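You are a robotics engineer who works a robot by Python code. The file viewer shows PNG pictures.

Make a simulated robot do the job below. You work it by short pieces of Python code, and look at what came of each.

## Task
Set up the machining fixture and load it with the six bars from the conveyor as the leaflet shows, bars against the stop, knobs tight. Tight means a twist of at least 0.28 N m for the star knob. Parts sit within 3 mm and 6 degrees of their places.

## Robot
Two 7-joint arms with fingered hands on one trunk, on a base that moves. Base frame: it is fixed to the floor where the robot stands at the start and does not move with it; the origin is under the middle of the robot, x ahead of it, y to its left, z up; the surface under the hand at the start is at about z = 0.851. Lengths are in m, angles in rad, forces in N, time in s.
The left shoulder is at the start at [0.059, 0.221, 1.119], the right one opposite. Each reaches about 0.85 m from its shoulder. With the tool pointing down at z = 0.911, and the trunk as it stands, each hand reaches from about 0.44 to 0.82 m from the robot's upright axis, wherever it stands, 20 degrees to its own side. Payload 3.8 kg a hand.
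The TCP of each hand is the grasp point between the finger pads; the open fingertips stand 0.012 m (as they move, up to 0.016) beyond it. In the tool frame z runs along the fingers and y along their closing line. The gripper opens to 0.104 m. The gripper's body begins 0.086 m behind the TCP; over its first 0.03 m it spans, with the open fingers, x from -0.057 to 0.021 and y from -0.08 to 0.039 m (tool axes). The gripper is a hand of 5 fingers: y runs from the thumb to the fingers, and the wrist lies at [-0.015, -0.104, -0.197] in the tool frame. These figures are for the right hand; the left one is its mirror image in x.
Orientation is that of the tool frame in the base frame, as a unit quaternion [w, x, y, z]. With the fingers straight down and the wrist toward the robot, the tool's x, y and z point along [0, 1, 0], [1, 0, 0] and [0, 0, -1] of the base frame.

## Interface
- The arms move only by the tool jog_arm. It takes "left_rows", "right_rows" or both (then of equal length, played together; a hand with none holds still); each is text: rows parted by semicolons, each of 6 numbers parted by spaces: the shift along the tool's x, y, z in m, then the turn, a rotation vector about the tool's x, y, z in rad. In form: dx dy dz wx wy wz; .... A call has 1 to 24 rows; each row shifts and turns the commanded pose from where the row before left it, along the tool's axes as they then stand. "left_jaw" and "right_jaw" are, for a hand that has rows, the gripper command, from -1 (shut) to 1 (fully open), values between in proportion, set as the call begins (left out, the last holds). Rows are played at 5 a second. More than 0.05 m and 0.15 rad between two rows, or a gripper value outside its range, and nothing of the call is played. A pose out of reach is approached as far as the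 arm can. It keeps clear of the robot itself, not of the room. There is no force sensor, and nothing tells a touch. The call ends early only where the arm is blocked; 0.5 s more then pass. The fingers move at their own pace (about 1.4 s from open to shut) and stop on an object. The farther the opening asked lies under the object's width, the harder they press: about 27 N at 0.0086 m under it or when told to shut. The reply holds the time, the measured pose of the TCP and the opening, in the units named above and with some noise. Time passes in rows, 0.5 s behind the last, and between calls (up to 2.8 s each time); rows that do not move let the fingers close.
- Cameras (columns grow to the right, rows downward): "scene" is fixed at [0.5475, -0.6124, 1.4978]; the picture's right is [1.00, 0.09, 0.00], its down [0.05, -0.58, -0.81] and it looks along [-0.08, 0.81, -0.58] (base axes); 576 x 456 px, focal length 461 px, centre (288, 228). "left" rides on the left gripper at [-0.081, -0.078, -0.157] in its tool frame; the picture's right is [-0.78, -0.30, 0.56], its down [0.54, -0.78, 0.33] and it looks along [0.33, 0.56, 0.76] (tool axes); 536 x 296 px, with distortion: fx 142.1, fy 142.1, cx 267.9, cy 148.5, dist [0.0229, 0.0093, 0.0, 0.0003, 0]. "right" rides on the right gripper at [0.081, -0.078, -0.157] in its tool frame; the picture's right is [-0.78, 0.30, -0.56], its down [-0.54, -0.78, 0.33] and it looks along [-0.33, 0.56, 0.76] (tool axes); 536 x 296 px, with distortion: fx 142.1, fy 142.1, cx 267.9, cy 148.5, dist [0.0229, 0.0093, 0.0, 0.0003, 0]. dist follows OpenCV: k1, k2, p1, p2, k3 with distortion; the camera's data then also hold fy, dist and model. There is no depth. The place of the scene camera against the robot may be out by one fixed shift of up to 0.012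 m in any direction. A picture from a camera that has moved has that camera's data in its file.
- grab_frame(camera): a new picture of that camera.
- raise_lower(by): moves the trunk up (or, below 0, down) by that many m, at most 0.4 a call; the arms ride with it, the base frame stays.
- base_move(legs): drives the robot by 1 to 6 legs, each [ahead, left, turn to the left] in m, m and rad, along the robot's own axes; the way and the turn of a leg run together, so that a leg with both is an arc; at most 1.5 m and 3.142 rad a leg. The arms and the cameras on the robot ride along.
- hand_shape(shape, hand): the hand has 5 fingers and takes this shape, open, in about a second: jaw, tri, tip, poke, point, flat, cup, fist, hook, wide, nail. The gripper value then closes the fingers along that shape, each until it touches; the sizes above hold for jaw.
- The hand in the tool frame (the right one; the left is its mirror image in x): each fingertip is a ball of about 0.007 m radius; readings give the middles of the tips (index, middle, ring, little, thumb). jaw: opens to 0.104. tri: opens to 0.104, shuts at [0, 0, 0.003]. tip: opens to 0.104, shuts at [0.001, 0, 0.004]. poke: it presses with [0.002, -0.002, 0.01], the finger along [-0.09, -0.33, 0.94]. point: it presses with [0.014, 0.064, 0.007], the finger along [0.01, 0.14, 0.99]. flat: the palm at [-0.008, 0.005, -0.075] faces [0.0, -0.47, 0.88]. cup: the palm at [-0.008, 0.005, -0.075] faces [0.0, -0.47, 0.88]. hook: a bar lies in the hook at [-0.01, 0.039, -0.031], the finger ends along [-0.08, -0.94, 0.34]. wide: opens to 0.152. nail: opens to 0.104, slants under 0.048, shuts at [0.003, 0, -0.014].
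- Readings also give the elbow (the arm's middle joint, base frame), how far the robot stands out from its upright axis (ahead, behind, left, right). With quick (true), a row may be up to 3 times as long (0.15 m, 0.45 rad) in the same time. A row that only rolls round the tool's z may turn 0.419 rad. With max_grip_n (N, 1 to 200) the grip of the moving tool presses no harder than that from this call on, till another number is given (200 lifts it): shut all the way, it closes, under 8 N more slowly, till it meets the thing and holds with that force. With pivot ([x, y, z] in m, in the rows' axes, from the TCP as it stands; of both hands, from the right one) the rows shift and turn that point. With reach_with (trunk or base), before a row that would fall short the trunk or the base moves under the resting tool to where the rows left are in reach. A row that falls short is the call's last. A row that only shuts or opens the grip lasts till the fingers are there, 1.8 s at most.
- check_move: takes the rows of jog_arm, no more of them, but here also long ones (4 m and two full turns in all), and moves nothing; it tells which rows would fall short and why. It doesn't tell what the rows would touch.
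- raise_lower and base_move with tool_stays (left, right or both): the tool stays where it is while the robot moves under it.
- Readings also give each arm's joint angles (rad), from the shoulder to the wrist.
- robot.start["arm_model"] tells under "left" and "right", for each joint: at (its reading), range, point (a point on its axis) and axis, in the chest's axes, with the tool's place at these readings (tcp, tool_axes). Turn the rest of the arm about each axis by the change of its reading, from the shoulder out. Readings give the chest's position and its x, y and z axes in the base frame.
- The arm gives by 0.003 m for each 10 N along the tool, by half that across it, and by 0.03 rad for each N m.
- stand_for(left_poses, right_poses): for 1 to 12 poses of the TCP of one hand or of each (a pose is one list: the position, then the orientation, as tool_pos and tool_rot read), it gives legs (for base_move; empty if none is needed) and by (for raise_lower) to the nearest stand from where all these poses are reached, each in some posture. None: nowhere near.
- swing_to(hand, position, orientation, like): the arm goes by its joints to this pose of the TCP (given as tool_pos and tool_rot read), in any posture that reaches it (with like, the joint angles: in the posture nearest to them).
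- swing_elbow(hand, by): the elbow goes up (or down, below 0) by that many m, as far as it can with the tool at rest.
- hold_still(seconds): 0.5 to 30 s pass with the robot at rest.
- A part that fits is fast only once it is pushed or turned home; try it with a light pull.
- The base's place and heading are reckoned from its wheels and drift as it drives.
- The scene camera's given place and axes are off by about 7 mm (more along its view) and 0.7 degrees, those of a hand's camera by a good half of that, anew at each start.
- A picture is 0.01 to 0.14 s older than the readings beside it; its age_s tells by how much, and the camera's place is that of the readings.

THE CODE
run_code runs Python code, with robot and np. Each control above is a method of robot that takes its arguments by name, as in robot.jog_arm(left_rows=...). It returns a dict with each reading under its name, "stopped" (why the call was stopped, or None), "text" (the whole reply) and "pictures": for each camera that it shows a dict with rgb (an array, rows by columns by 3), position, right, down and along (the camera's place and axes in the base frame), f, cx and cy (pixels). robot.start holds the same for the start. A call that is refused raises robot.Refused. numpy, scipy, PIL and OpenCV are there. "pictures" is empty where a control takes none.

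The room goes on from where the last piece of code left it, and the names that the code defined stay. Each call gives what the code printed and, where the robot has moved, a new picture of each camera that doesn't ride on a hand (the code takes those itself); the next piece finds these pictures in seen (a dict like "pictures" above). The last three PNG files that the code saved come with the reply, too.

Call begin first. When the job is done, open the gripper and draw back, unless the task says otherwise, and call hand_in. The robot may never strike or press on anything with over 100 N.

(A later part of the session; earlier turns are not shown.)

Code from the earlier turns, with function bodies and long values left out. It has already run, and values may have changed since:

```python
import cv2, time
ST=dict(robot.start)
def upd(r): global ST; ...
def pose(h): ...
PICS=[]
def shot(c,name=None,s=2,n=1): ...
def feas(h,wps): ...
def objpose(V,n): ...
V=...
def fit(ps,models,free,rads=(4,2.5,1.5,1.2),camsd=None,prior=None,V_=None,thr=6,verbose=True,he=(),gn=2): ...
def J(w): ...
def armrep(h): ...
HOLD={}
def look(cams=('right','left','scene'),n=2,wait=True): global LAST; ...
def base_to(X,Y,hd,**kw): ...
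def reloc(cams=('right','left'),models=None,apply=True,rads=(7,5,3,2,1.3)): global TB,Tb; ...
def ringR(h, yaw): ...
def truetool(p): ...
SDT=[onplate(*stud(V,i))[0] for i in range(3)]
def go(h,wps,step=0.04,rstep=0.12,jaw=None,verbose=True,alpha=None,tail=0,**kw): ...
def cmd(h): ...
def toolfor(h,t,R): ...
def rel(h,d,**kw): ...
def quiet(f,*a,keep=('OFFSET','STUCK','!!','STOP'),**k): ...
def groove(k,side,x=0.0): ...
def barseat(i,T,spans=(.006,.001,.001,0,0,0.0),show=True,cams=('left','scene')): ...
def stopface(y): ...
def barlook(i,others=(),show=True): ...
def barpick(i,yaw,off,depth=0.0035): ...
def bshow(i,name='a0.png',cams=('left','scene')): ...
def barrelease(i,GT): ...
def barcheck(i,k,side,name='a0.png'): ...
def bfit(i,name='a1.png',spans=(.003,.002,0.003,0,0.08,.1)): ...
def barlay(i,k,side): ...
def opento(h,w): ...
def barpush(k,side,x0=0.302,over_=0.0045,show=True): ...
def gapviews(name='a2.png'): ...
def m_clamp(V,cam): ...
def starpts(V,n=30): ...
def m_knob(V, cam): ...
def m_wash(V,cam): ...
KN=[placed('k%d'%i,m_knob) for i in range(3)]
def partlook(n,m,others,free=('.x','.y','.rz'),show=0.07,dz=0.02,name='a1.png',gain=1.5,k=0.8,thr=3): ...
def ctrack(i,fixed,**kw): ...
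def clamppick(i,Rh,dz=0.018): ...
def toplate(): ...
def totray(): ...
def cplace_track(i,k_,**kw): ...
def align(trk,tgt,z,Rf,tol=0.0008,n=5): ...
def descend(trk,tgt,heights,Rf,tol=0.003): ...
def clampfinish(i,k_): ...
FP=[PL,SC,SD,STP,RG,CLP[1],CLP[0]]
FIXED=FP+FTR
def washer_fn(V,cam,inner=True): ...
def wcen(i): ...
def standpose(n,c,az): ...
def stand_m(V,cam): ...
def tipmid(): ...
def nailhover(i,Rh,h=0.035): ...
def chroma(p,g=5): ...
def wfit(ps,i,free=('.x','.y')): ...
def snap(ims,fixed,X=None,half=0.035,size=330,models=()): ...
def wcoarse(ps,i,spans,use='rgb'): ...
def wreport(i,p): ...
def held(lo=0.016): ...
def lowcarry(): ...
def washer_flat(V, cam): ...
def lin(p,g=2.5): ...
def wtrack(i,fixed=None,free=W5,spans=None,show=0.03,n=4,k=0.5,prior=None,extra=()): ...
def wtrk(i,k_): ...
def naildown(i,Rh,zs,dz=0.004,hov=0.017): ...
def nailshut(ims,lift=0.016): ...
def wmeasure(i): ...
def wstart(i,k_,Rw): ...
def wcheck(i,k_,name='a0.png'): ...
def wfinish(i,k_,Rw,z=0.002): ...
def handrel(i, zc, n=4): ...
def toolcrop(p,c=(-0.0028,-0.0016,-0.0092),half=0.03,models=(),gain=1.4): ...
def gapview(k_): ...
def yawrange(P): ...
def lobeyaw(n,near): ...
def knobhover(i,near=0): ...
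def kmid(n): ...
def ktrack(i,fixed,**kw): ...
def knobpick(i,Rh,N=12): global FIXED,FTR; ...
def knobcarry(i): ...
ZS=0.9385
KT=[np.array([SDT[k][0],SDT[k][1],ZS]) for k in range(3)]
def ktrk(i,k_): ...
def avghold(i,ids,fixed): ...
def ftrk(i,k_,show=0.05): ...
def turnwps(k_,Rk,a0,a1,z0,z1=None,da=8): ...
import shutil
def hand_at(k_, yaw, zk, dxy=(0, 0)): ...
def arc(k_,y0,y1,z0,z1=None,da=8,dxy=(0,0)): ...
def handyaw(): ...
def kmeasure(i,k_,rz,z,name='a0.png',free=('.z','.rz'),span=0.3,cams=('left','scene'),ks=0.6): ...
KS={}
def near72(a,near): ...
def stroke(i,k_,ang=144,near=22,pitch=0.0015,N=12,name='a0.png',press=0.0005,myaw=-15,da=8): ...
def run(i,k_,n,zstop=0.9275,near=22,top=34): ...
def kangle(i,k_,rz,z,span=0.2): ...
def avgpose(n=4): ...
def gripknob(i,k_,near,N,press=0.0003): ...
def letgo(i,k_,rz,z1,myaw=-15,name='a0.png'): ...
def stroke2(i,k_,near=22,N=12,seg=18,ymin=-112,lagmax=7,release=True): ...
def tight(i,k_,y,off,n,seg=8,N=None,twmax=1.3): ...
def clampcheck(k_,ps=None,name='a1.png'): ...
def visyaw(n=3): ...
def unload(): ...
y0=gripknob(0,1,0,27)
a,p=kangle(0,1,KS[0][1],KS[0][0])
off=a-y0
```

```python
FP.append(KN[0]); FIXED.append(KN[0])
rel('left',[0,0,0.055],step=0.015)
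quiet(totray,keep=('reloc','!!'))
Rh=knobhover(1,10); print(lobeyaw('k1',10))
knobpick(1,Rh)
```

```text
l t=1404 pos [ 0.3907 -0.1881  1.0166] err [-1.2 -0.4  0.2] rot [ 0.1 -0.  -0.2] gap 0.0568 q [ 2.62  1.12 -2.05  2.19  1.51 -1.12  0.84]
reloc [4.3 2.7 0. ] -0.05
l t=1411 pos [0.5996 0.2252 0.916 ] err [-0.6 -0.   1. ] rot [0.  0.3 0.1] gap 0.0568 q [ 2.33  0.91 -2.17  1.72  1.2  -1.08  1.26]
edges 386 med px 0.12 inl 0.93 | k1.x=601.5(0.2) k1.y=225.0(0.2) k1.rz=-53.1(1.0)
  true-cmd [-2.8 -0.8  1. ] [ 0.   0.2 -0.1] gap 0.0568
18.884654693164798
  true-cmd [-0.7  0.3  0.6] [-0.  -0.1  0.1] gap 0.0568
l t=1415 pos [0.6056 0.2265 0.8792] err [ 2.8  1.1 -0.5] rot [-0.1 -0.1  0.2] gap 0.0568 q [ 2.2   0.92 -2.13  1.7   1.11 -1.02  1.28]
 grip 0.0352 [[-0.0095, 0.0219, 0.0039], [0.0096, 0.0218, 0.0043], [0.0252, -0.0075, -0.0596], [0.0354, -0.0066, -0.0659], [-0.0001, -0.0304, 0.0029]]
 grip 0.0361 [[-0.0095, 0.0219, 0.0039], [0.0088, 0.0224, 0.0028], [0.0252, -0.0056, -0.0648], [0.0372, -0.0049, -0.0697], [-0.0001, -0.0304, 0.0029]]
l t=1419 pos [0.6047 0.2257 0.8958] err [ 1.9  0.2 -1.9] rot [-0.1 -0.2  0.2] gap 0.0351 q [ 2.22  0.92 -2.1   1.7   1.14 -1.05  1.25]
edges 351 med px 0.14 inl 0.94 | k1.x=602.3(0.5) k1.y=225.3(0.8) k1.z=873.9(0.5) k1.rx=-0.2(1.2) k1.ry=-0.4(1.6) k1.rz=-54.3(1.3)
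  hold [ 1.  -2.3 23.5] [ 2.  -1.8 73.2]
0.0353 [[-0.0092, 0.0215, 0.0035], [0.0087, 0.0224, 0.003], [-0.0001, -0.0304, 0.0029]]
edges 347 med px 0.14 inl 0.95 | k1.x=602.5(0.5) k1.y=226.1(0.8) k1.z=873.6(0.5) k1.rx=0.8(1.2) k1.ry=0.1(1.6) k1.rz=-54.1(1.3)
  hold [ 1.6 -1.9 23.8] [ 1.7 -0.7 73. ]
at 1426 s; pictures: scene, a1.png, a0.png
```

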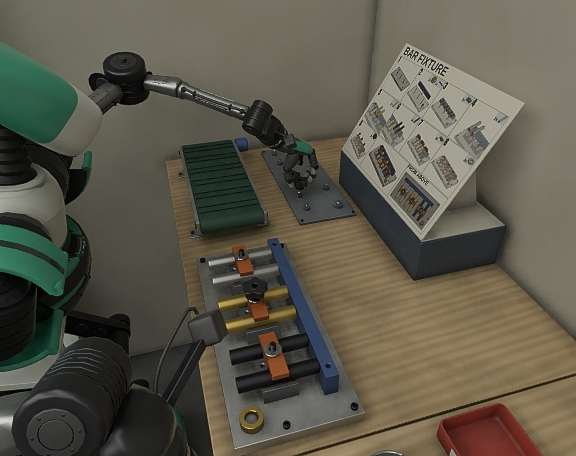

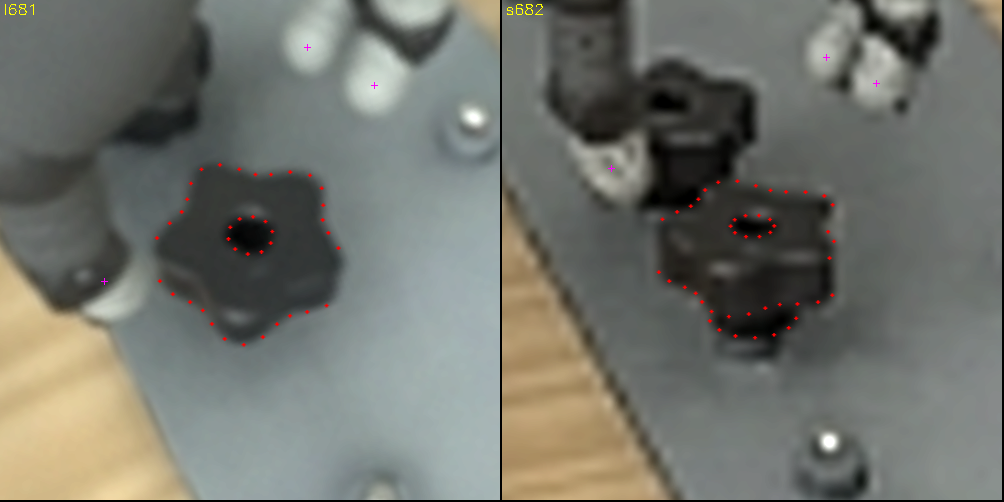

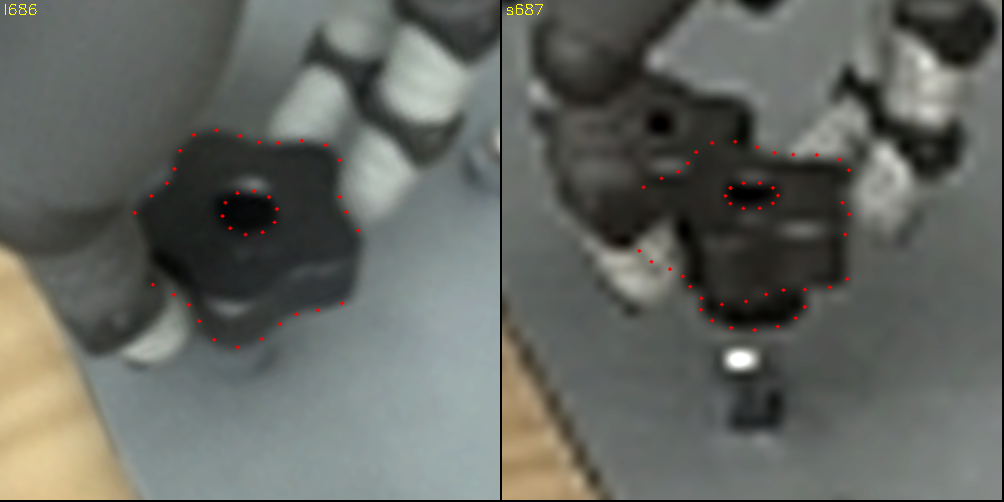

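```python
def knobalign(i,k_,yaw=-15):
    j0=len(PICS)-2; Rk=ringR('left',yaw)
    p0=cmd('left')[0]
    wps=[toolfor('left',np.array([0.545,p0[1],0.964]),Rk),toolfor('left',np.array([0.53,SDT[k_][1],0.964]),Rk),toolfor('left',KT[k_]+[0,0,0.025],Rk),toolfor('left',KT[k_]+[0,0,0.012],Rk)]
    assert feas('left',wps); go('left',wps,step=0.015); held(0.025)
    trk=ktrk(i,k_)
    for z in(0.012,0.010,0.008,0.006):
        go('left',toolfor('left',KT[k_]+[0,0,z],Rk),step=0.004,verbose=False,alpha=0); quiet(trk,k=0.4)
    avghold(i,[j for j in range(j0,len(PICS)-1) if PICS[j]['cam']=='left' and PICS[j+1]['cam']=='scene'],FP)
    Rk=ringR('left',yaw)
    ok=quiet(align,ftrk(i,k_),KT[k_],0.003,lambda:Rk,tol=0.0006,n=8); print(ok); return ok,Rk
knobcarry(1)
ok,Rk=knobalign(1,0); H0=HOLD['left']
```

```text
base [-0.0968 -0.3522  0.2552] t 1432.6
reloc [-3.2 -1.   0. ] 0.02
edges 927 med px 0.15 inl 0.84 | k1.x=548.8(0.5) k1.y=-219.7(0.5) k1.z=905.1(0.4) k1.rx=-1.7(1.0) k1.ry=-1.2(1.1) k1.rz=-92.2(0.9)
  hold [-0.4 -4.3 20.3] [ 2.  -3.8 72.2]
l t=1442 pos [ 0.3945 -0.0676  0.9684] err [ 1.9  1.  -2.7] rot [ 0.   0.1 -0. ] gap 0.0352 q [ 2.25  1.5  -1.82  2.18  1.39 -1.1   0.48]
OFFSET mm [-0.9  1.2 11.2] tilt [-0.4 -0.9]
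OFFSET mm [ 0.8  1.5 10.7] tilt [-0.5 -0.1]
OFFSET mm [0.1 0.3 7.3] tilt [-0.1  0.4]
OFFSET mm [0.5 0.3 5.4] tilt [0.1 0.3]
avg hold [-0.4 -4.3 20.3] sd [0.3 0.2 0.3] [0.4 0.3 0.8]
[ 2.2 -2.8 71.9]
OFFSET mm [-0.2 -0.1  3.4] tilt [-0.1 -0. ]
True
at 1447 s; pictures: scene, a0.png
```

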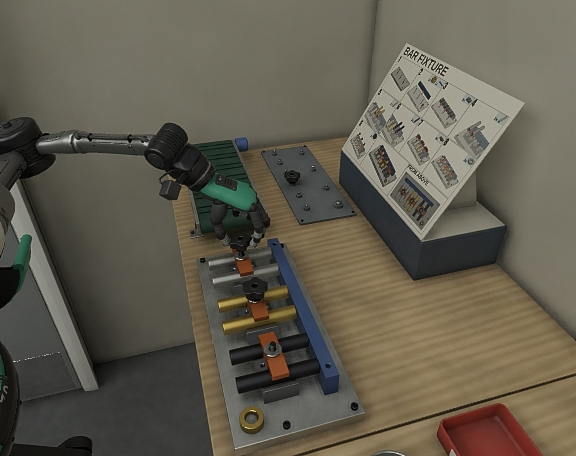

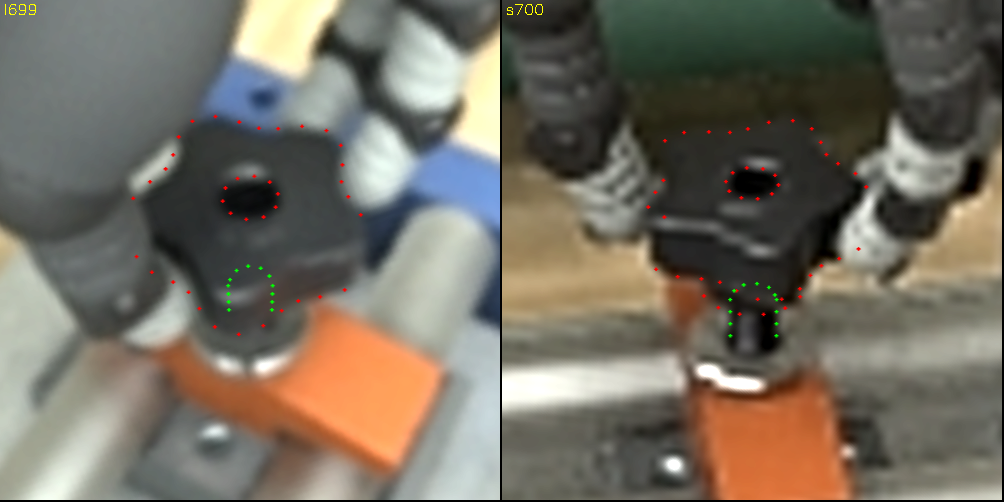

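```python
def knobdown(i,k_,Rk,H0,dxy=(0,-0.0003)):
    for z in(-0.002,-0.005,-0.007):
        HOLD['left']=H0
        go('left',toolfor('left',KT[k_]+[dxy[0],dxy[1],z],Rk),step=0.001,alpha=0,verbose=False); t_,R=quiet(ktrk(i,k_),k=0,keep=('OFFSET','hold','true-cmd'))
        if R[2,2]<np.cos(np.radians(7)) or (z>-0.006 and t_[2]-ZS>z+0.0028): print('CHECK'); return False
    return t_[2]-ZS<-0.0035
print(knobdown(1,0,Rk,H0))
```

```text
hold [-1.9 -5.1 19.6] [ 2.4 -3.  67.1]
  true-cmd [ 0.  -1.   0.1] [ 0.1 -0.1  0.1] gap 0.0346
OFFSET mm [-1.2 -2.5 -1.3] tilt [0.3 0. ]
  hold [-1.4 -4.8 19.7] [ 2.8 -2.8 68.9]
  true-cmd [-0.1 -1.   1.4] [ 0.1 -0.1  0.1] gap 0.0345
OFFSET mm [-0.9 -2.  -3.1] tilt [ 0.3 -0.5]
  hold [-1.  -4.7 19.8] [ 2.2 -3.3 69.9]
  true-cmd [-0.1 -0.7  1.6] [0.1 0.1 0.1] gap 0.0345
OFFSET mm [-0.7 -1.4 -4.9] tilt [0.5 0.3]
True
at 1452 s; pictures: scene, a0.png
```

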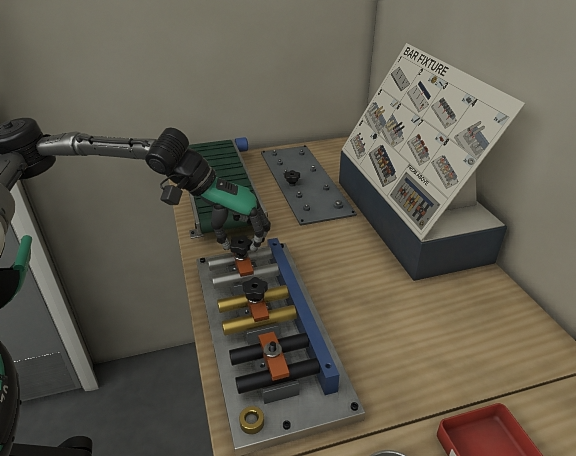

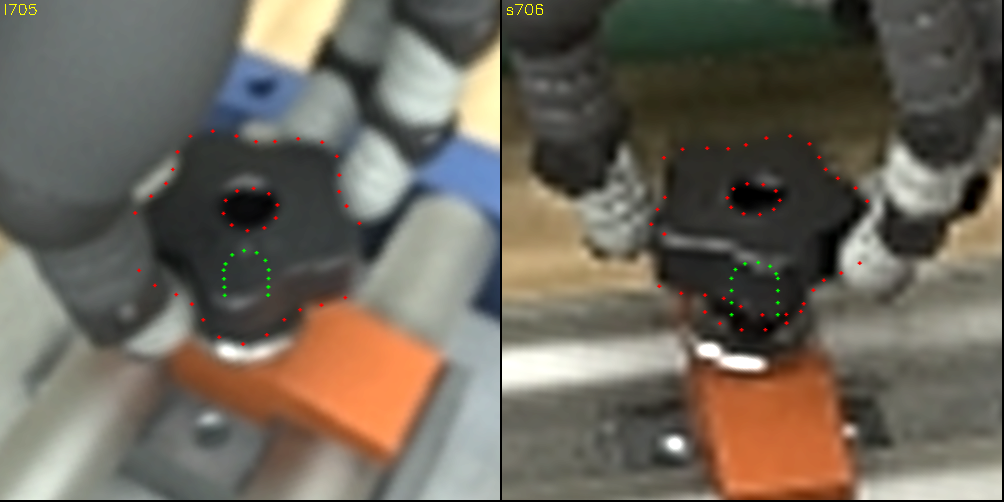

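```python
def knobstart(i,k_,Rk,H0,ang=96):
    HOLD['left']=H0; n='k%d'%i; R=objpose(V,n)[1]; rz=np.degrees(np.arctan2(R[1,0],R[0,0]))
    wps=turnwps(k_,Rk,0,-ang,-0.0072); assert feas('left',wps)
    r=go('left',wps,step=0.02,rstep=0.145,alpha=0); HOLD.pop('left')
    letgo(i,k_,rz-ang+2,0.933); print(KS[i])
knobstart(1,0,Rk,H0)
run(1,0,3)
```

```text
l t=1454 pos [ 0.3878 -0.0706  0.9532] err [-0.9  0.3  1.4] rot [-0.3 -0.   0. ] gap 0.0336 q [ 2.08  1.09 -1.83  1.45  2.41 -1.6  -1.59]
KNOB z 932.2 rz -177.4 xy [0. 0.] tilt [ 0. -0.]
(np.float64(0.9322157969320158), np.float64(-177.38681288334647))
STROKE 39 -> -113 gap 37.0 36.4 err [-0.7 -0.3 -0.9] [-0.33 -0.14  0.31] tips [[-8.6, 22.8], [8.3, 22.5], [-1.3, -27.5]] short False
KNOB z 931.8 rz -323.8 xy [0. 0.] tilt [0. 0.]
turned 146.4 of 152, dz -0.5
STROKE 36 -> -113 gap 37.5 36.3 err [-1.4 -0.3 -0.9] [-0.22 -0.19  0.19] tips [[-8.8, 21.8], [9.1, 23.7], [0.3, -28.6]] short False
KNOB z 931.2 rz -468.3 xy [0. 0.] tilt [ 0. -0.]
turned 144.5 of 149, dz -0.6
STROKE 36 -> -113 gap 37.4 33.7 err [-1.7 -0.8  1.1] [0.01 0.08 0.07] tips [[-7.9, 21.6], [9.0, 22.1], [-0.9, -28.5]] short False
KNOB z 930.6 rz -613.2 xy [0. 0.] tilt [0. 0.]
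turned 144.9 of 149, dz -0.6
at 1500 s; pictures: scene, a0.png
```

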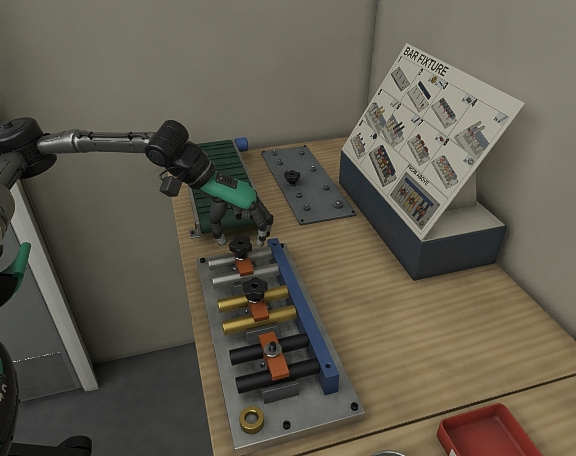

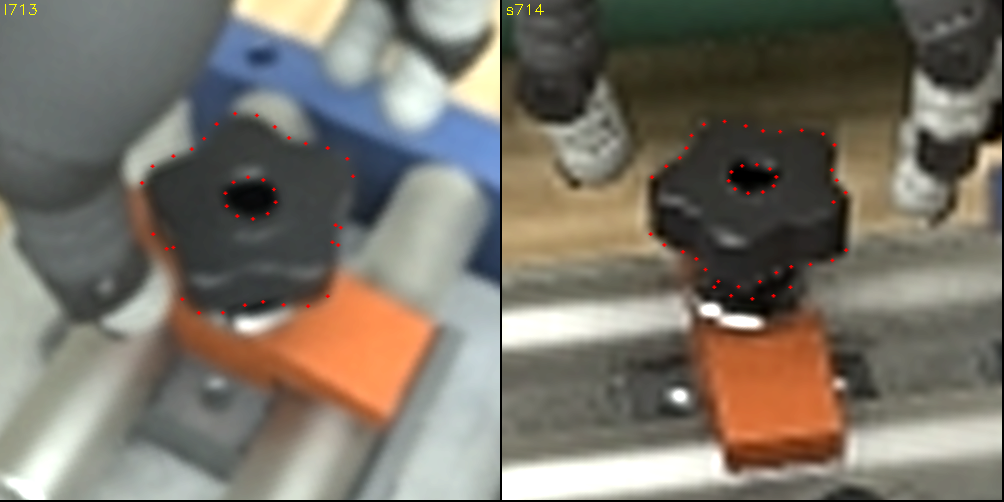

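```python
run(1,0,5,zstop=0.9279)
```

```text
STROKE 35 -> -113 gap 33.8 35.1 err [-1.1  0.8  0.9] [-0.2   0.17 -0.04] tips [[-7.6, 22.8], [10.1, 23.0], [-1.2, -27.9]] short False
KNOB z 929.9 rz -755.2 xy [0. 0.] tilt [ 0. -0.]
turned 142.0 of 148, dz -0.7
STROKE 37 -> -113 gap 36.9 34.5 err [-1.3  0.1 -0.6] [-0.29 -0.05 -0.27] tips [[-8.6, 22.8], [8.4, 22.9], [0.2, -28.4]] short False
KNOB z 929.3 rz -902.0 xy [0. 0.] tilt [0. 0.]
turned 146.7 of 150, dz -0.6
STROKE 34 -> -113 gap 35.6 34.4 err [-0.9 -0.5 -0.7] [-0.5   0.04  0.08] tips [[-9.1, 22.2], [8.5, 21.9], [-1.6, -28.7]] short False
KNOB z 928.8 rz -1045.0 xy [0. 0.] tilt [0. 0.]
turned 143.0 of 147, dz -0.5
STROKE 35 -> -113 gap 32.0 31.8 err [-1.3  0.7 -0.4] [-0.35  0.11  0.19] tips [[-9.4, 20.5], [8.8, 23.5], [-0.4, -27.9]] short False
KNOB z 928.0 rz -1188.5 xy [0. 0.] tilt [ 0. -0.]
turned 143.5 of 148, dz -0.8
STROKE 35 -> -113 gap 36.7 36.0 err [-1.8  1.  -0.2] [-0.33 -0.15  0.19] tips [[-7.6, 22.5], [7.8, 23.4], [0.0, -27.8]] short False
KNOB z 927.4 rz -1333.2 xy [0. 0.] tilt [0. 0.]
turned 144.6 of 148, dz -0.6
stop
at 1571 s; pictures: scene, a0.png
```

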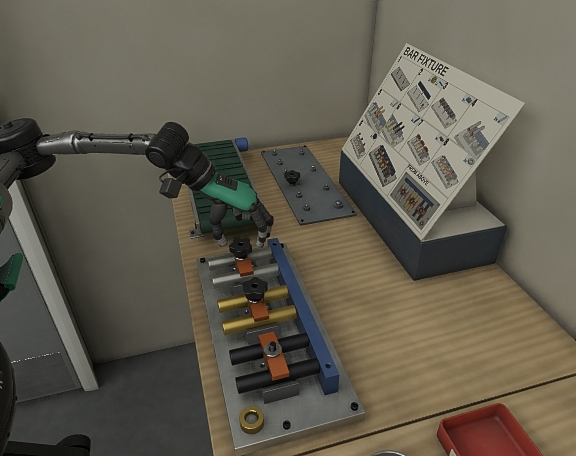

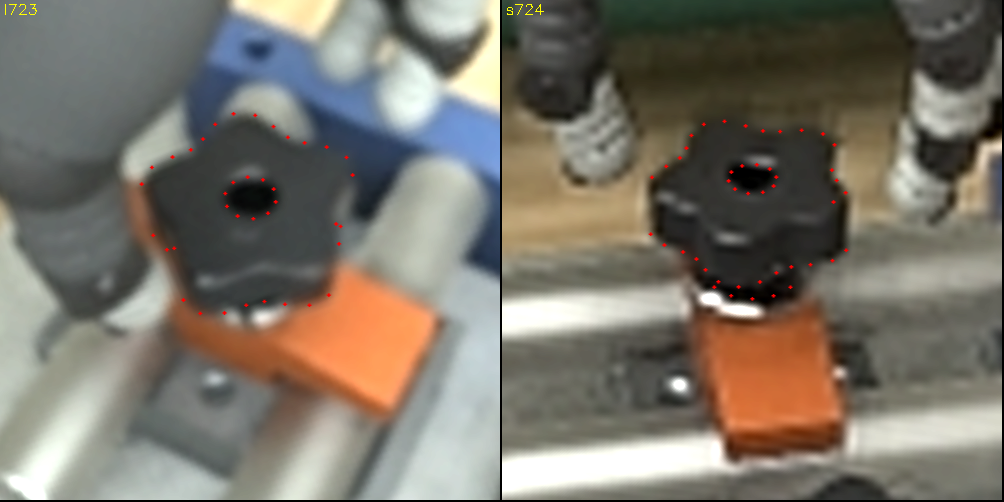

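```python
for j in range(4):
    st=stroke2(1,0,lagmax=8)
    if st[0]: break
print(st,KS[1])
if st[0]: letgo(1,0,KS[1][1],KS[1][0]); clampcheck(0,name=None)
```

```text
grip at 34.8 knob -1331.6
 yaw 17 knob step 18.2 lag -0.2 wrist 0.13 gap 35.6 [[-9.3, 23.6], [8.5, 22.8], [-0.3, -28.4]]
 yaw -1 knob step 17.9 lag -0.0 wrist 0.34 gap 34.0 [[-9.3, 23.6], [8.5, 22.8], [-0.9, -28.2]]
 yaw -19 knob step 17.3 lag 0.6 wrist 0.24 gap 34.0 [[-9.3, 23.6], [8.5, 22.8], [-0.9, -28.2]]
 yaw -37 knob step 19.5 lag -0.9 wrist 0.20 gap 33.9 [[-9.3, 23.6], [7.5, 22.4], [0.1, -27.7]]
 yaw -55 knob step 17.3 lag -0.2 wrist 0.19 gap 35.0 [[-8.7, 23.5], [7.5, 22.4], [-0.8, -28.5]]
 yaw -73 knob step 16.0 lag 1.8 wrist 0.52 gap 34.6 [[-9.7, 22.7], [8.3, 23.3], [-1.2, -27.9]]
 yaw -91 knob step 17.0 lag 2.8 wrist 0.59 gap 34.7 [[-7.7, 22.8], [8.3, 23.3], [-1.2, -27.9]]
 yaw -109 knob step 16.7 lag 4.1 wrist 0.25 gap 33.9 [[-7.7, 22.8], [9.1, 23.5], [-1.2, -27.9]]
KNOB z 926.8 rz -1472.6 xy [0. 0.] tilt [ 0. -0.]
grip at 39.4 knob -1471.6
 yaw 21 knob step 17.0 lag 1.0 wrist 0.19 gap 36.2 [[-8.5, 22.9], [9.5, 25.1], [-0.9, -27.8]]
 yaw 3 knob step 16.2 lag 2.8 wrist 0.22 gap 35.4 [[-8.5, 22.9], [8.7, 23.6], [-0.2, -27.9]]
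 yaw -15 knob step 17.2 lag 3.6 wrist 0.18 gap 36.0 [[-9.2, 22.2], [8.7, 23.6], [-1.0, -27.7]]
 yaw -33 knob step 18.5 lag 3.1 wrist 0.24 gap 36.4 [[-9.2, 22.2], [8.7, 23.6], [-1.0, -27.7]]
 yaw -51 knob step 16.0 lag 5.1 wrist 0.45 gap 36.6 [[-9.1, 23.3], [8.7, 23.6], [-1.5, -27.5]]
 yaw -69 knob step 14.7 lag 8.4 wrist 0.65 gap 36.7 [[-9.7, 23.4], [8.7, 23.6], [-0.4, -28.1]]
(True, np.float64(-68.64762495658533), np.float64(-1510.996897847745)) (np.float64(0.9263517927584056), np.float64(-1571.2212705201398))
KNOB z 926.5 rz -1571.1 xy [0. 0.] tilt [ 0. -0.]
OFFSET mm [ 0.7  0.  -0.4] deg [-0.22 -0.57  0.31]
at 1613 s; pictures: scene, a1.png, a0.png
```

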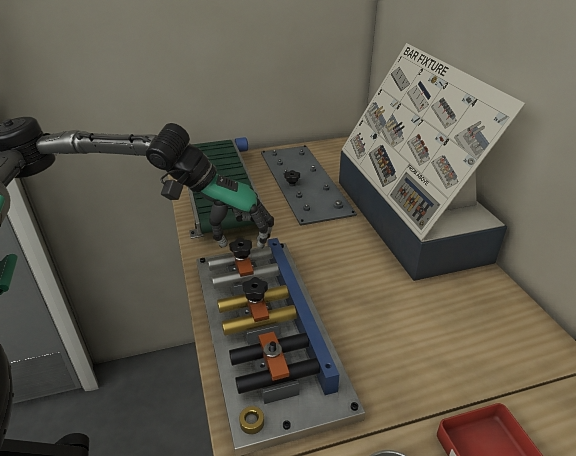

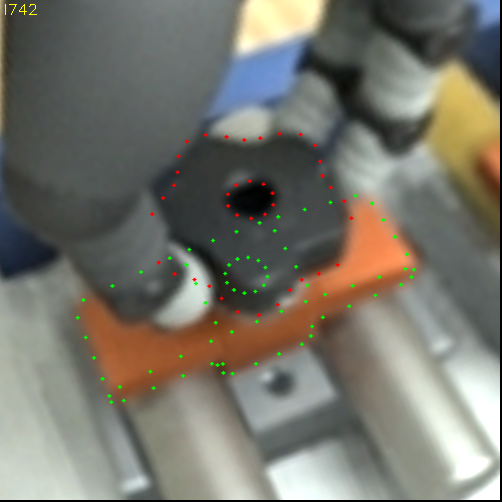

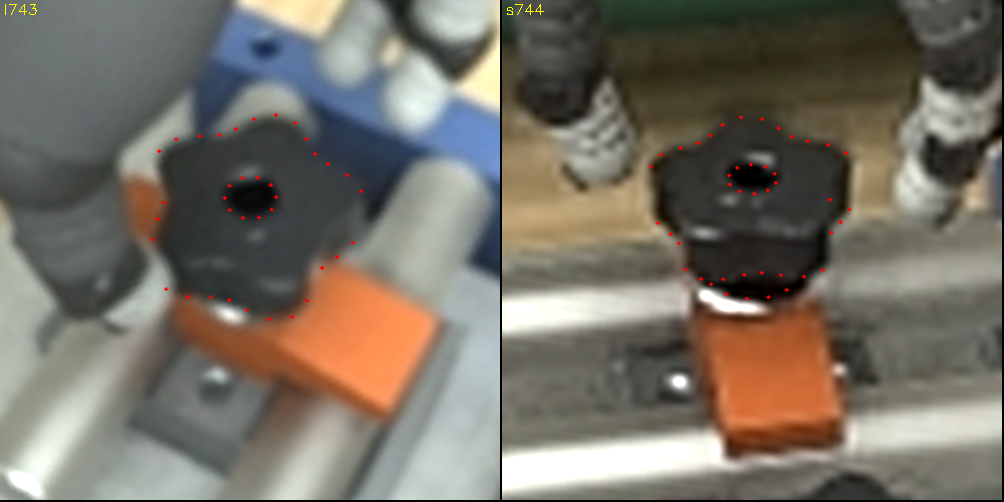

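```python
def tightpass(i,k_,n=10,twmax=1.25,near=10):
    y0=gripknob(i,k_,near,27); a,p=kangle(i,k_,KS[i][1],KS[i][0]); off=a-y0; KS[i]=(KS[i][0],a)
    y=tight(i,k_,y0,off,n,seg=10,twmax=twmax)
    unload(); letgo(i,k_,KS[i][1],KS[i][0]); clampcheck(k_,name=None)
tightpass(1,0,n=9)
```

```text
yaw 13 knob step -0.5 lag 0.5 wrist 0.19 (vis 0.03) gap 29.7 [[-9.5, 20.3], [8.1, 21.8], [0.4, -28.1]] [2.  0.4 0.1]
 yaw 3 knob step 6.2 lag 4.3 wrist 0.56 (vis 0.51) gap 29.1 [[-8.4, 21.0], [10.1, 21.7], [-2.6, -27.3]] [ 0.4  0.1 -0.3]
 yaw -7 knob step 8.7 lag 5.6 wrist 0.90 (vis 0.88) gap 29.2 [[-8.8, 19.5], [9.3, 22.1], [0.3, -28.3]] [-0.1 -1.3 -0.3]
 yaw -17 knob step 10.7 lag 4.9 wrist 0.74 (vis 0.63) gap 29.1 [[-10.0, 20.2], [7.8, 22.3], [-0.7, -28.0]] [ 0.2 -0.7  0.5]
 yaw -27 knob step 9.0 lag 5.9 wrist 0.83 (vis 0.63) gap 29.3 [[-8.4, 21.8], [7.3, 22.3], [-0.3, -27.5]] [-0.1 -0.9  0.4]
 yaw -37 knob step 9.6 lag 6.2 wrist 0.49 (vis 0.33) gap 28.6 [[-9.6, 20.7], [9.0, 22.4], [-0.3, -27.5]] [ 0.2 -0.8  0.1]
 yaw -47 knob step 9.1 lag 7.2 wrist 0.53 (vis 0.40) gap 28.8 [[-8.6, 20.3], [9.1, 21.6], [-0.3, -28.2]] [-1.2 -1.7 -0.8]
 yaw -57 knob step 5.2 lag 12.0 wrist 0.87 (vis 0.67) gap 28.8 [[-8.6, 20.3], [8.0, 22.8], [-1.7, -28.8]] [ 1.1  0.1 -0.5]
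 yaw -67 knob step 10.2 lag 11.8 wrist 0.98 (vis 0.85) gap 28.9 [[-8.6, 20.3], [8.6, 22.7], [-1.4, -27.6]] [-1.1  0.1 -0.1]
 yaw -77 knob step 8.5 lag 13.4 wrist 0.97 (vis 0.92) gap 29.2 [[-8.2, 21.2], [8.6, 22.7], [-2.0, -27.4]] [-0.4  0.8  0.6]
UNLOAD loaded 0.97 (vis 0.91) free 0.02 (vis -0.09) -> 0.55 / 0.58 N m
KNOB z 926.3 rz -1648.1 xy [0. 0.] tilt [0. 0.]
OFFSET mm [ 0.4  0.2 -0.4] deg [-0.22 -0.56 -0.05]
at 1665 s; pictures: scene, a1.png, a0.png
```

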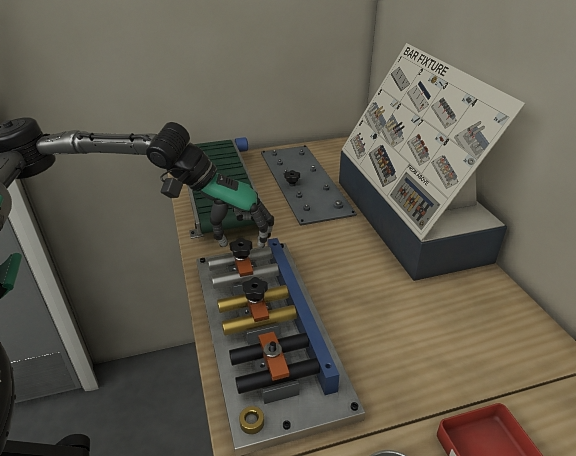

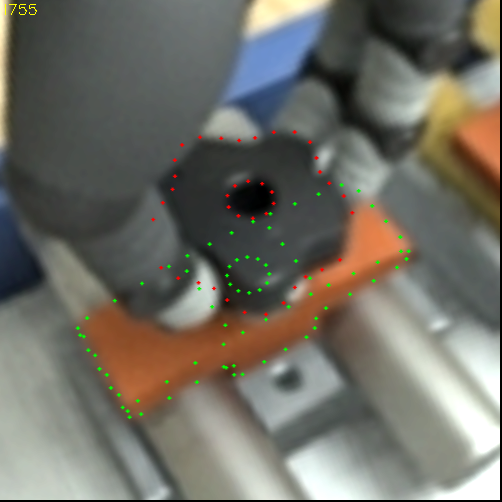

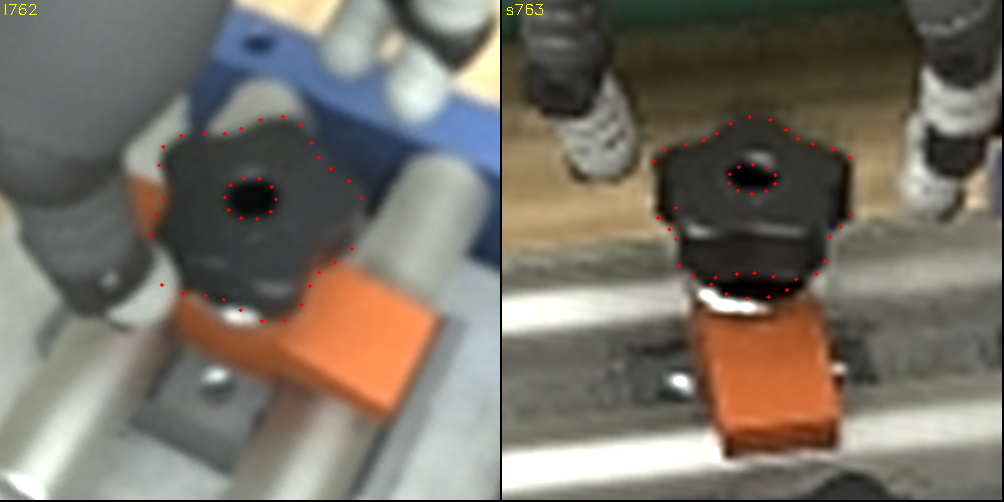

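```python
tightpass(1,0,n=6,twmax=1.3)
```

```text
yaw 8 knob step 0.0 lag -0.0 wrist 0.07 (vis -0.03) gap 33.5 [[-8.8, 20.9], [9.7, 22.8], [0.1, -28.1]] [0.1 0.4 0.3]
 yaw -2 knob step 0.5 lag 9.5 wrist 0.58 (vis 0.75) gap 30.0 [[-8.8, 20.9], [9.4, 21.4], [-2.8, -28.1]] [0.  1.1 0.5]
 yaw -12 knob step 2.7 lag 16.8 wrist 1.51 (vis 1.49) gap 30.0 [[-8.8, 20.9], [8.7, 21.8], [-3.1, -28.0]] [1.1 0.3 0.9]
UNLOAD loaded 1.49 (vis 1.44) free 0.33 (vis 0.25) -> 0.67 / 0.69 N m
KNOB z 926.2 rz -1651.0 xy [0. 0.] tilt [0. 0.]
OFFSET mm [ 0.1 -0.1 -0.4] deg [-0.22 -0.57  0.2 ]
at 1691 s; pictures: scene, a1.png, a0.png
```

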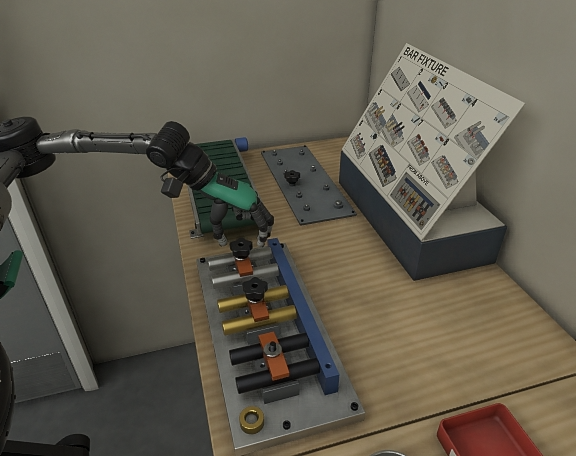

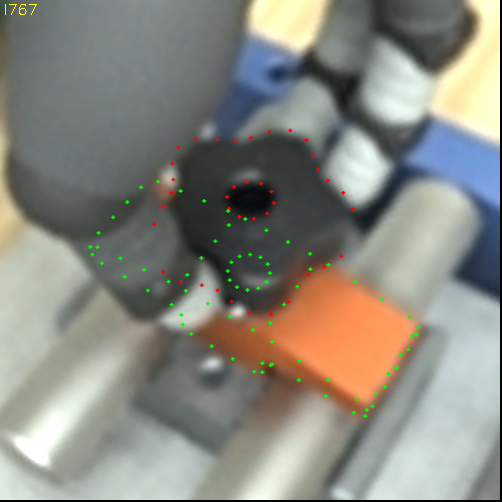

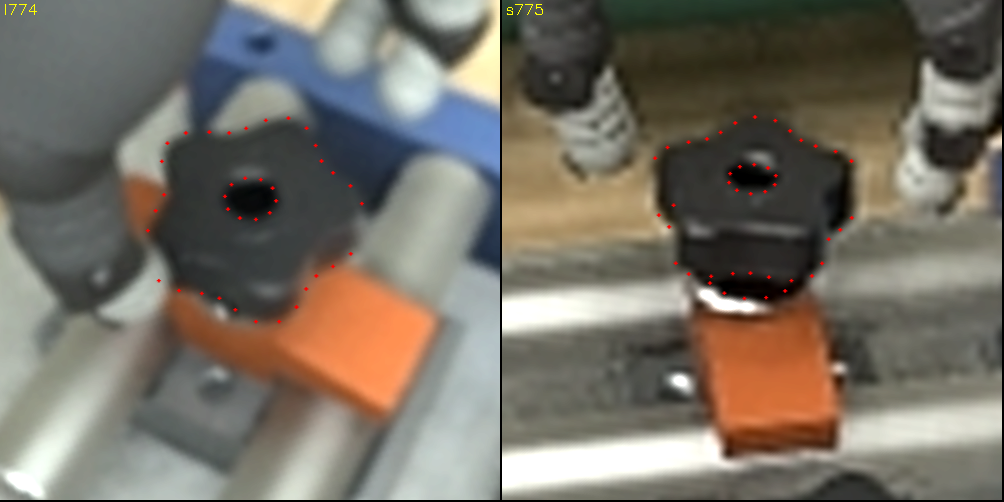

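```python
FP.append(KN[1]); FIXED.append(KN[1])
rel('left',[0,0,0.055],step=0.015)
p=shot('right','a2.png',s=2); print(pose('right')[0],ST['stands out'])
quiet(totray,keep=('reloc','!!'))
Rh=knobhover(2,0); print(lobeyaw('k2',0))
knobpick(2,Rh)
```

```text
l t=1692 pos [ 0.3922 -0.0665  1.0177] err [0.  1.4 1.2] rot [-0.  -0.2  0.3] gap 0.0563 q [ 1.89  1.45 -1.31  2.11  1.49 -1.25  0.44]
[ 0.2231 -0.9305  1.0494] [0.561, 0.37, 0.575, 0.644]
reloc [1.5 0.9 0. ] 0.02
l t=1699 pos [0.6032 0.2905 0.9138] err [ 2.7  1.2 -1.2] rot [-0.2  0.3  0.2] gap 0.0563 q [ 1.66  1.16 -1.38  1.58  1.23 -1.03  0.48]
edges 359 med px 0.14 inl 0.94 | k2.x=600.6(0.2) k2.y=288.8(0.3) k2.rz=0.0(0.9)
  true-cmd [ 0.8 -1.3 -0.6] [-0.   0.1  0.1] gap 0.0563
0.038542027178365856
  true-cmd [ 0.2 -1.2  1.6] [-0.2 -0.  -0.1] gap 0.0563
l t=1703 pos [0.6018 0.2892 0.8805] err [-0.1  0.4  0.9] rot [ 0.3 -0.1 -0.1] gap 0.0563 q [ 1.6   1.17 -1.37  1.6   1.18 -0.98  0.51]
 grip 0.0345 [[-0.009, 0.0228, 0.0037], [0.0093, 0.0241, 0.0037], [0.0248, -0.0065, -0.0565], [0.036, -0.0085, -0.0639], [0.0003, -0.0284, 0.0028]]
 grip 0.0337 [[-0.009, 0.0228, 0.0037], [0.008, 0.0223, 0.0038], [0.0253, -0.006, -0.0643], [0.0361, -0.0056, -0.0689], [-0.0017, -0.0291, 0.0032]]
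l t=1706 pos [0.6028 0.2881 0.8975] err [ 0.9 -0.8 -0.1] rot [ 0.3 -0.2 -0.1] gap 0.0337 q [ 1.62  1.17 -1.35  1.6   1.19 -1.02  0.5 ]
edges 347 med px 0.14 inl 0.92 | k2.x=601.2(0.5) k2.y=287.5(0.7) k2.z=874.1(0.4) k2.rx=-0.9(1.2) k2.ry=-0.0(1.1) k2.rz=1.1(1.2)
  hold [-0.4 -2.7 23.5] [ 2.7 -1.1 -1.2]
0.0349 [[-0.009, 0.0228, 0.0037], [0.0094, 0.0231, 0.0036], [-0.0003, -0.0293, 0.0027]]
edges 344 med px 0.14 inl 0.93 | k2.x=600.6(0.5) k2.y=287.5(0.7) k2.z=874.8(0.4) k2.rx=-2.0(1.2) k2.ry=0.3(1.1) k2.rz=1.8(1.2)
  hold [-0.4 -3.2 22.8] [ 3.  -2.2 -1.9]
at 1713 s; pictures: scene, a2.png, a1.png, a0.png
```

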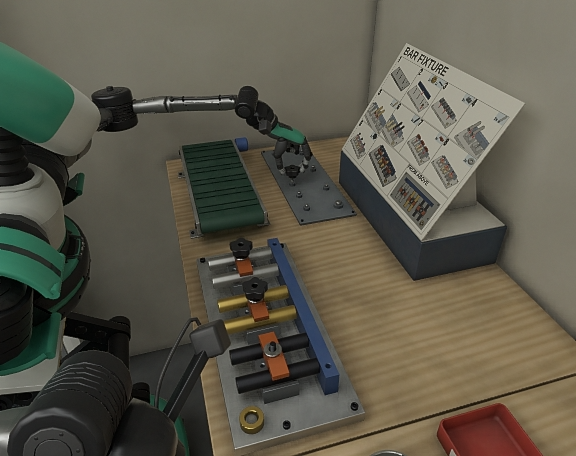

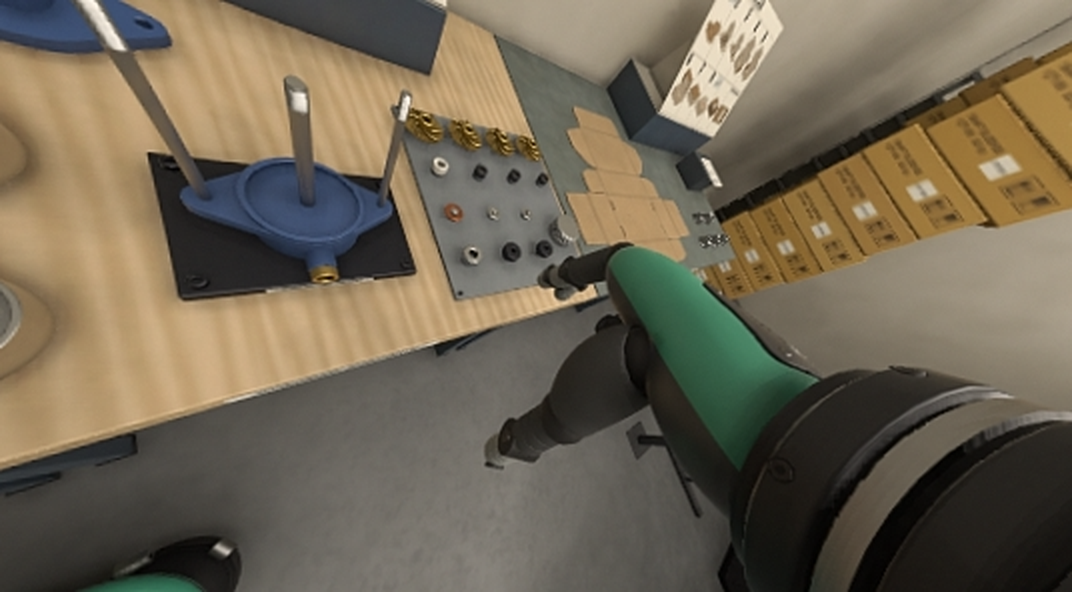

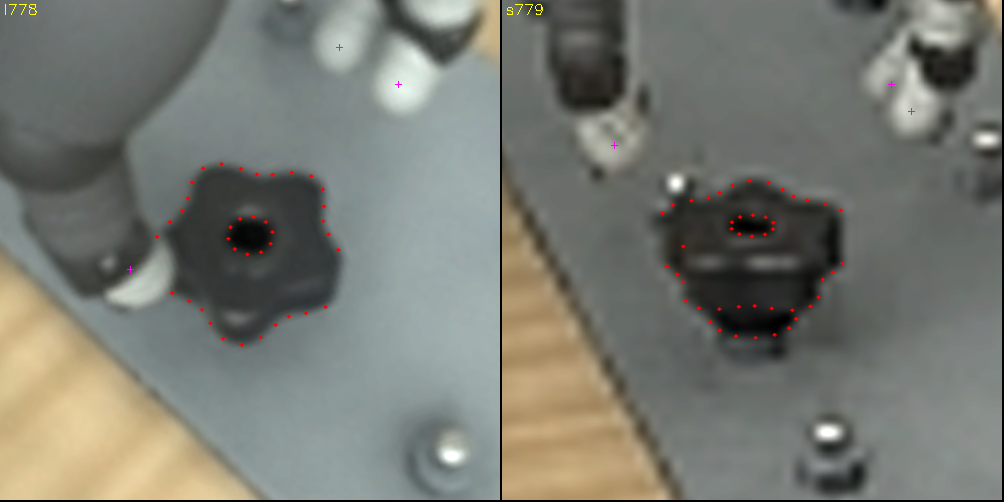

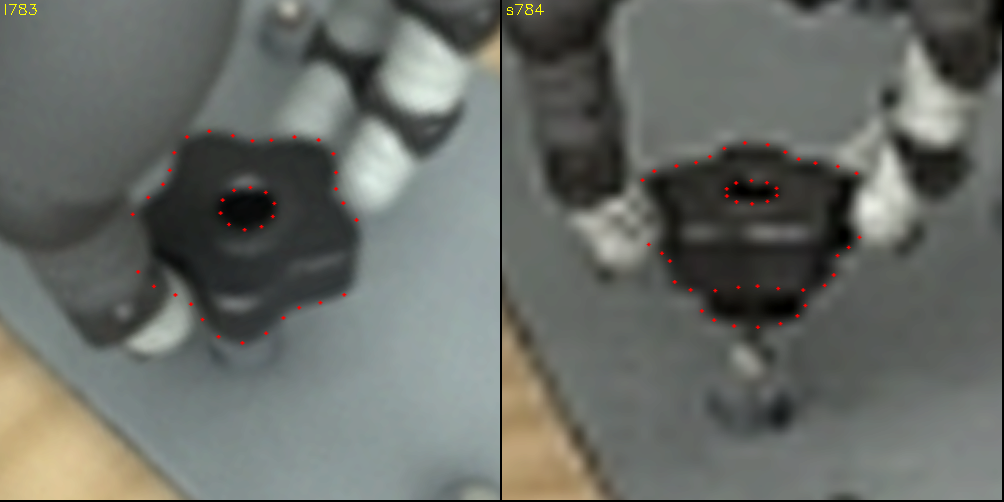

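```python
pr=[q for q in PICS if q['cam']=='right'][-1]
def backp(p,u,v,z):
    K=np.array([[p['f'],0,p['cx']],[0,p['fy'],p['cy']],[0,0,1.]]); xy=cv2.undistortPoints(np.array([[[u,v]]],float),K,np.array(p['dist'],float))[0,0]
    d=xy[0]*p['right']+xy[1]*p['down']+p['along']; return p['position']+d*(z-p['position'][2])/d[2]
for u,v,z in((205,195,0.88),(305,203,0.88),(385,205,0.88),(185,298,0.85),(413,272,0.85),(250,392,0.841),(520,318,0.841)): print(backp(pr,u/2,v/2,z).round(3))
print(pr['position'])
```

```text
[ 0.443 -0.782  0.88 ]
[ 0.44  -0.846  0.88 ]
[ 0.441 -0.919  0.88 ]
[ 0.363 -0.755  0.85 ]
[ 0.365 -0.937  0.85 ]
[ 0.273 -0.779  0.841]
[ 0.271 -1.077  0.841]
[ 0.2244 -0.8196  1.2051]
at 1713 s; pictures: none, as the robot has not moved
```

```python
knobcarry(2)
base_to(-0.10,-0.46,0); held(0.025); quiet(reloc,('left',),FIXED,keep=('reloc',))
quiet(ktrack,2,FIXED,n_=4,keep=('hold','edges'))
ok,Rk=knobalign(2,2); H0=HOLD['left']
```

```text
base [-0.1022 -0.3482 -0.0474] t 1720.5
reloc [-3.3 -0.6  0. ] 0.0
edges 938 med px 0.15 inl 0.84 | k2.x=552.8(0.5) k2.y=-218.4(0.5) k2.z=901.5(0.4) k2.rx=-1.0(1.0) k2.ry=-0.1(1.1) k2.rz=-17.5(0.9)
  hold [ 0.8 -2.6 24. ] [ 2.  -0.8 -2.6]
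base [-0.0972 -0.4557 -0.5627] t 1725.0
reloc [-1.5 -0.8  0. ] -0.2
edges 902 med px 0.15 inl 0.84 | k2.x=557.7(0.5) k2.y=-329.1(0.6) k2.z=900.6(0.5) k2.rx=0.2(1.1) k2.ry=1.1(1.1) k2.rz=-17.4(0.9)
  hold [ 1.1 -3.2 23.5] [ 3.3  0.3 -2.8]
l t=1730 pos [ 0.3912 -0.309   0.9755] err [0.8 0.2 1.3] rot [ 0.2 -0.2 -0.3] gap 0.0364 q [ 1.74  1.12 -1.26  2.25  1.18 -1.34  0.89]
OFFSET mm [ 0.7 -0.4 12.7] tilt [-0.5  2.4]
OFFSET mm [ 0.3  0.4 10.1] tilt [ 0.2 -0.6]
OFFSET mm [0.1 0.6 7.8] tilt [ 0.5 -1.1]
OFFSET mm [0.3 0.5 5.1] tilt [-1.  -0.3]
avg hold [ 0.8 -3.  23.1] sd [0.4 0.1 0.3] [0.4 0.7 0.4]
[ 2.9 -0.2 -2.4]
OFFSET mm [-0.1  0.1  3.5] tilt [-0.   0.1]
True
at 1736 s; pictures: scene, a0.png
```

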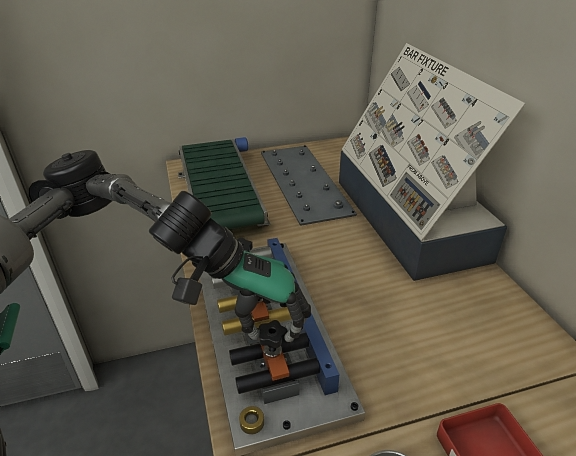

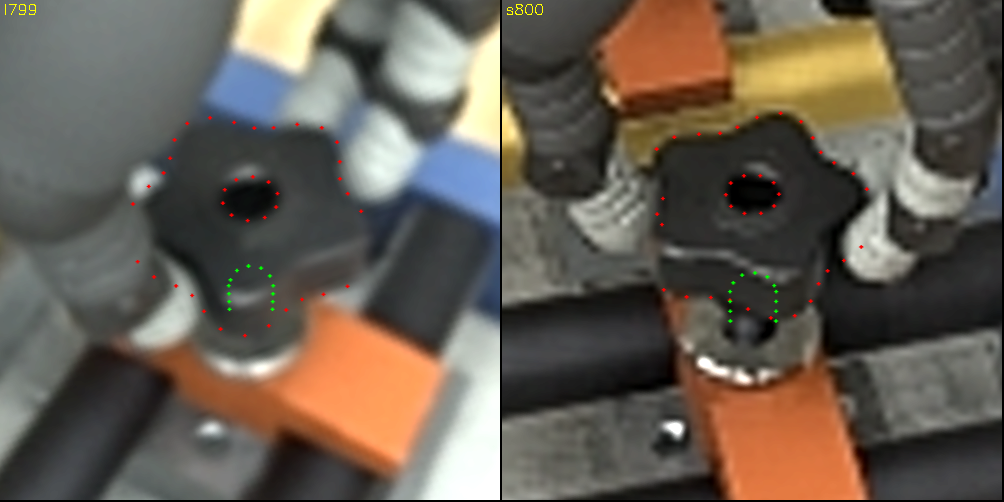

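```python
ok=knobdown(2,2,Rk,H0,dxy=(0,0)); print(ok); shutil.copy('a0.png','a1.png'); armrep('left')
if ok:
    knobstart(2,2,Rk,H0)
    run(2,2,1)
```

```text
hold [-0.5 -3.1 22.4] [ 3.2 -1.7 -3.9]
  true-cmd [-0.7  0.4  0.4] [-0.1  0.   0.1] gap 0.0364
OFFSET mm [-1.2 -0.9 -0.9] tilt [0.7 1.5]
  hold [-0.  -3.  22.6] [ 3.  -1.3 -2.8]
  true-cmd [-0.2  1.1  0.6] [-0.1 -0.   0.1] gap 0.036
OFFSET mm [-0.4  0.3 -3.9] tilt [0.4 1.2]
  hold [-0.2 -2.9 21.9] [ 3.1 -0.5 -2. ]
  true-cmd [-0.4  0.8  1.1] [-0.1  0.1  0.1] gap 0.036
OFFSET mm [-0.6 -0.3 -4.7] tilt [0.4 0.4]
True
  l elbow [0.125 0.016 1.082] wrist [ 0.283 -0.266  1.147]
l t=1743 pos [ 0.3865 -0.3089  0.9551] err [-1.   0.4  0.6] rot [-0.2 -0.2 -0.5] gap 0.0343 q [ 1.63  0.88 -1.18  1.6   2.13 -1.57 -1.16]
KNOB z 932.9 rz -107.0 xy [0. 0.] tilt [ 0. -0.]
(np.float64(0.9328970743939651), np.float64(-106.98336219004713))
STROKE 37 -> -113 gap 35.6 32.4 err [-2.1 -0.1  0.1] [-0.39 -0.   -0.22] tips [[-8.5, 21.5], [7.8, 21.7], [-1.3, -29.6]] short False
KNOB z 932.3 rz -253.3 xy [0. 0.] tilt [0. 0.]
turned 146.4 of 150, dz -0.6
at 1763 s; pictures: scene, a1.png, a0.png
```

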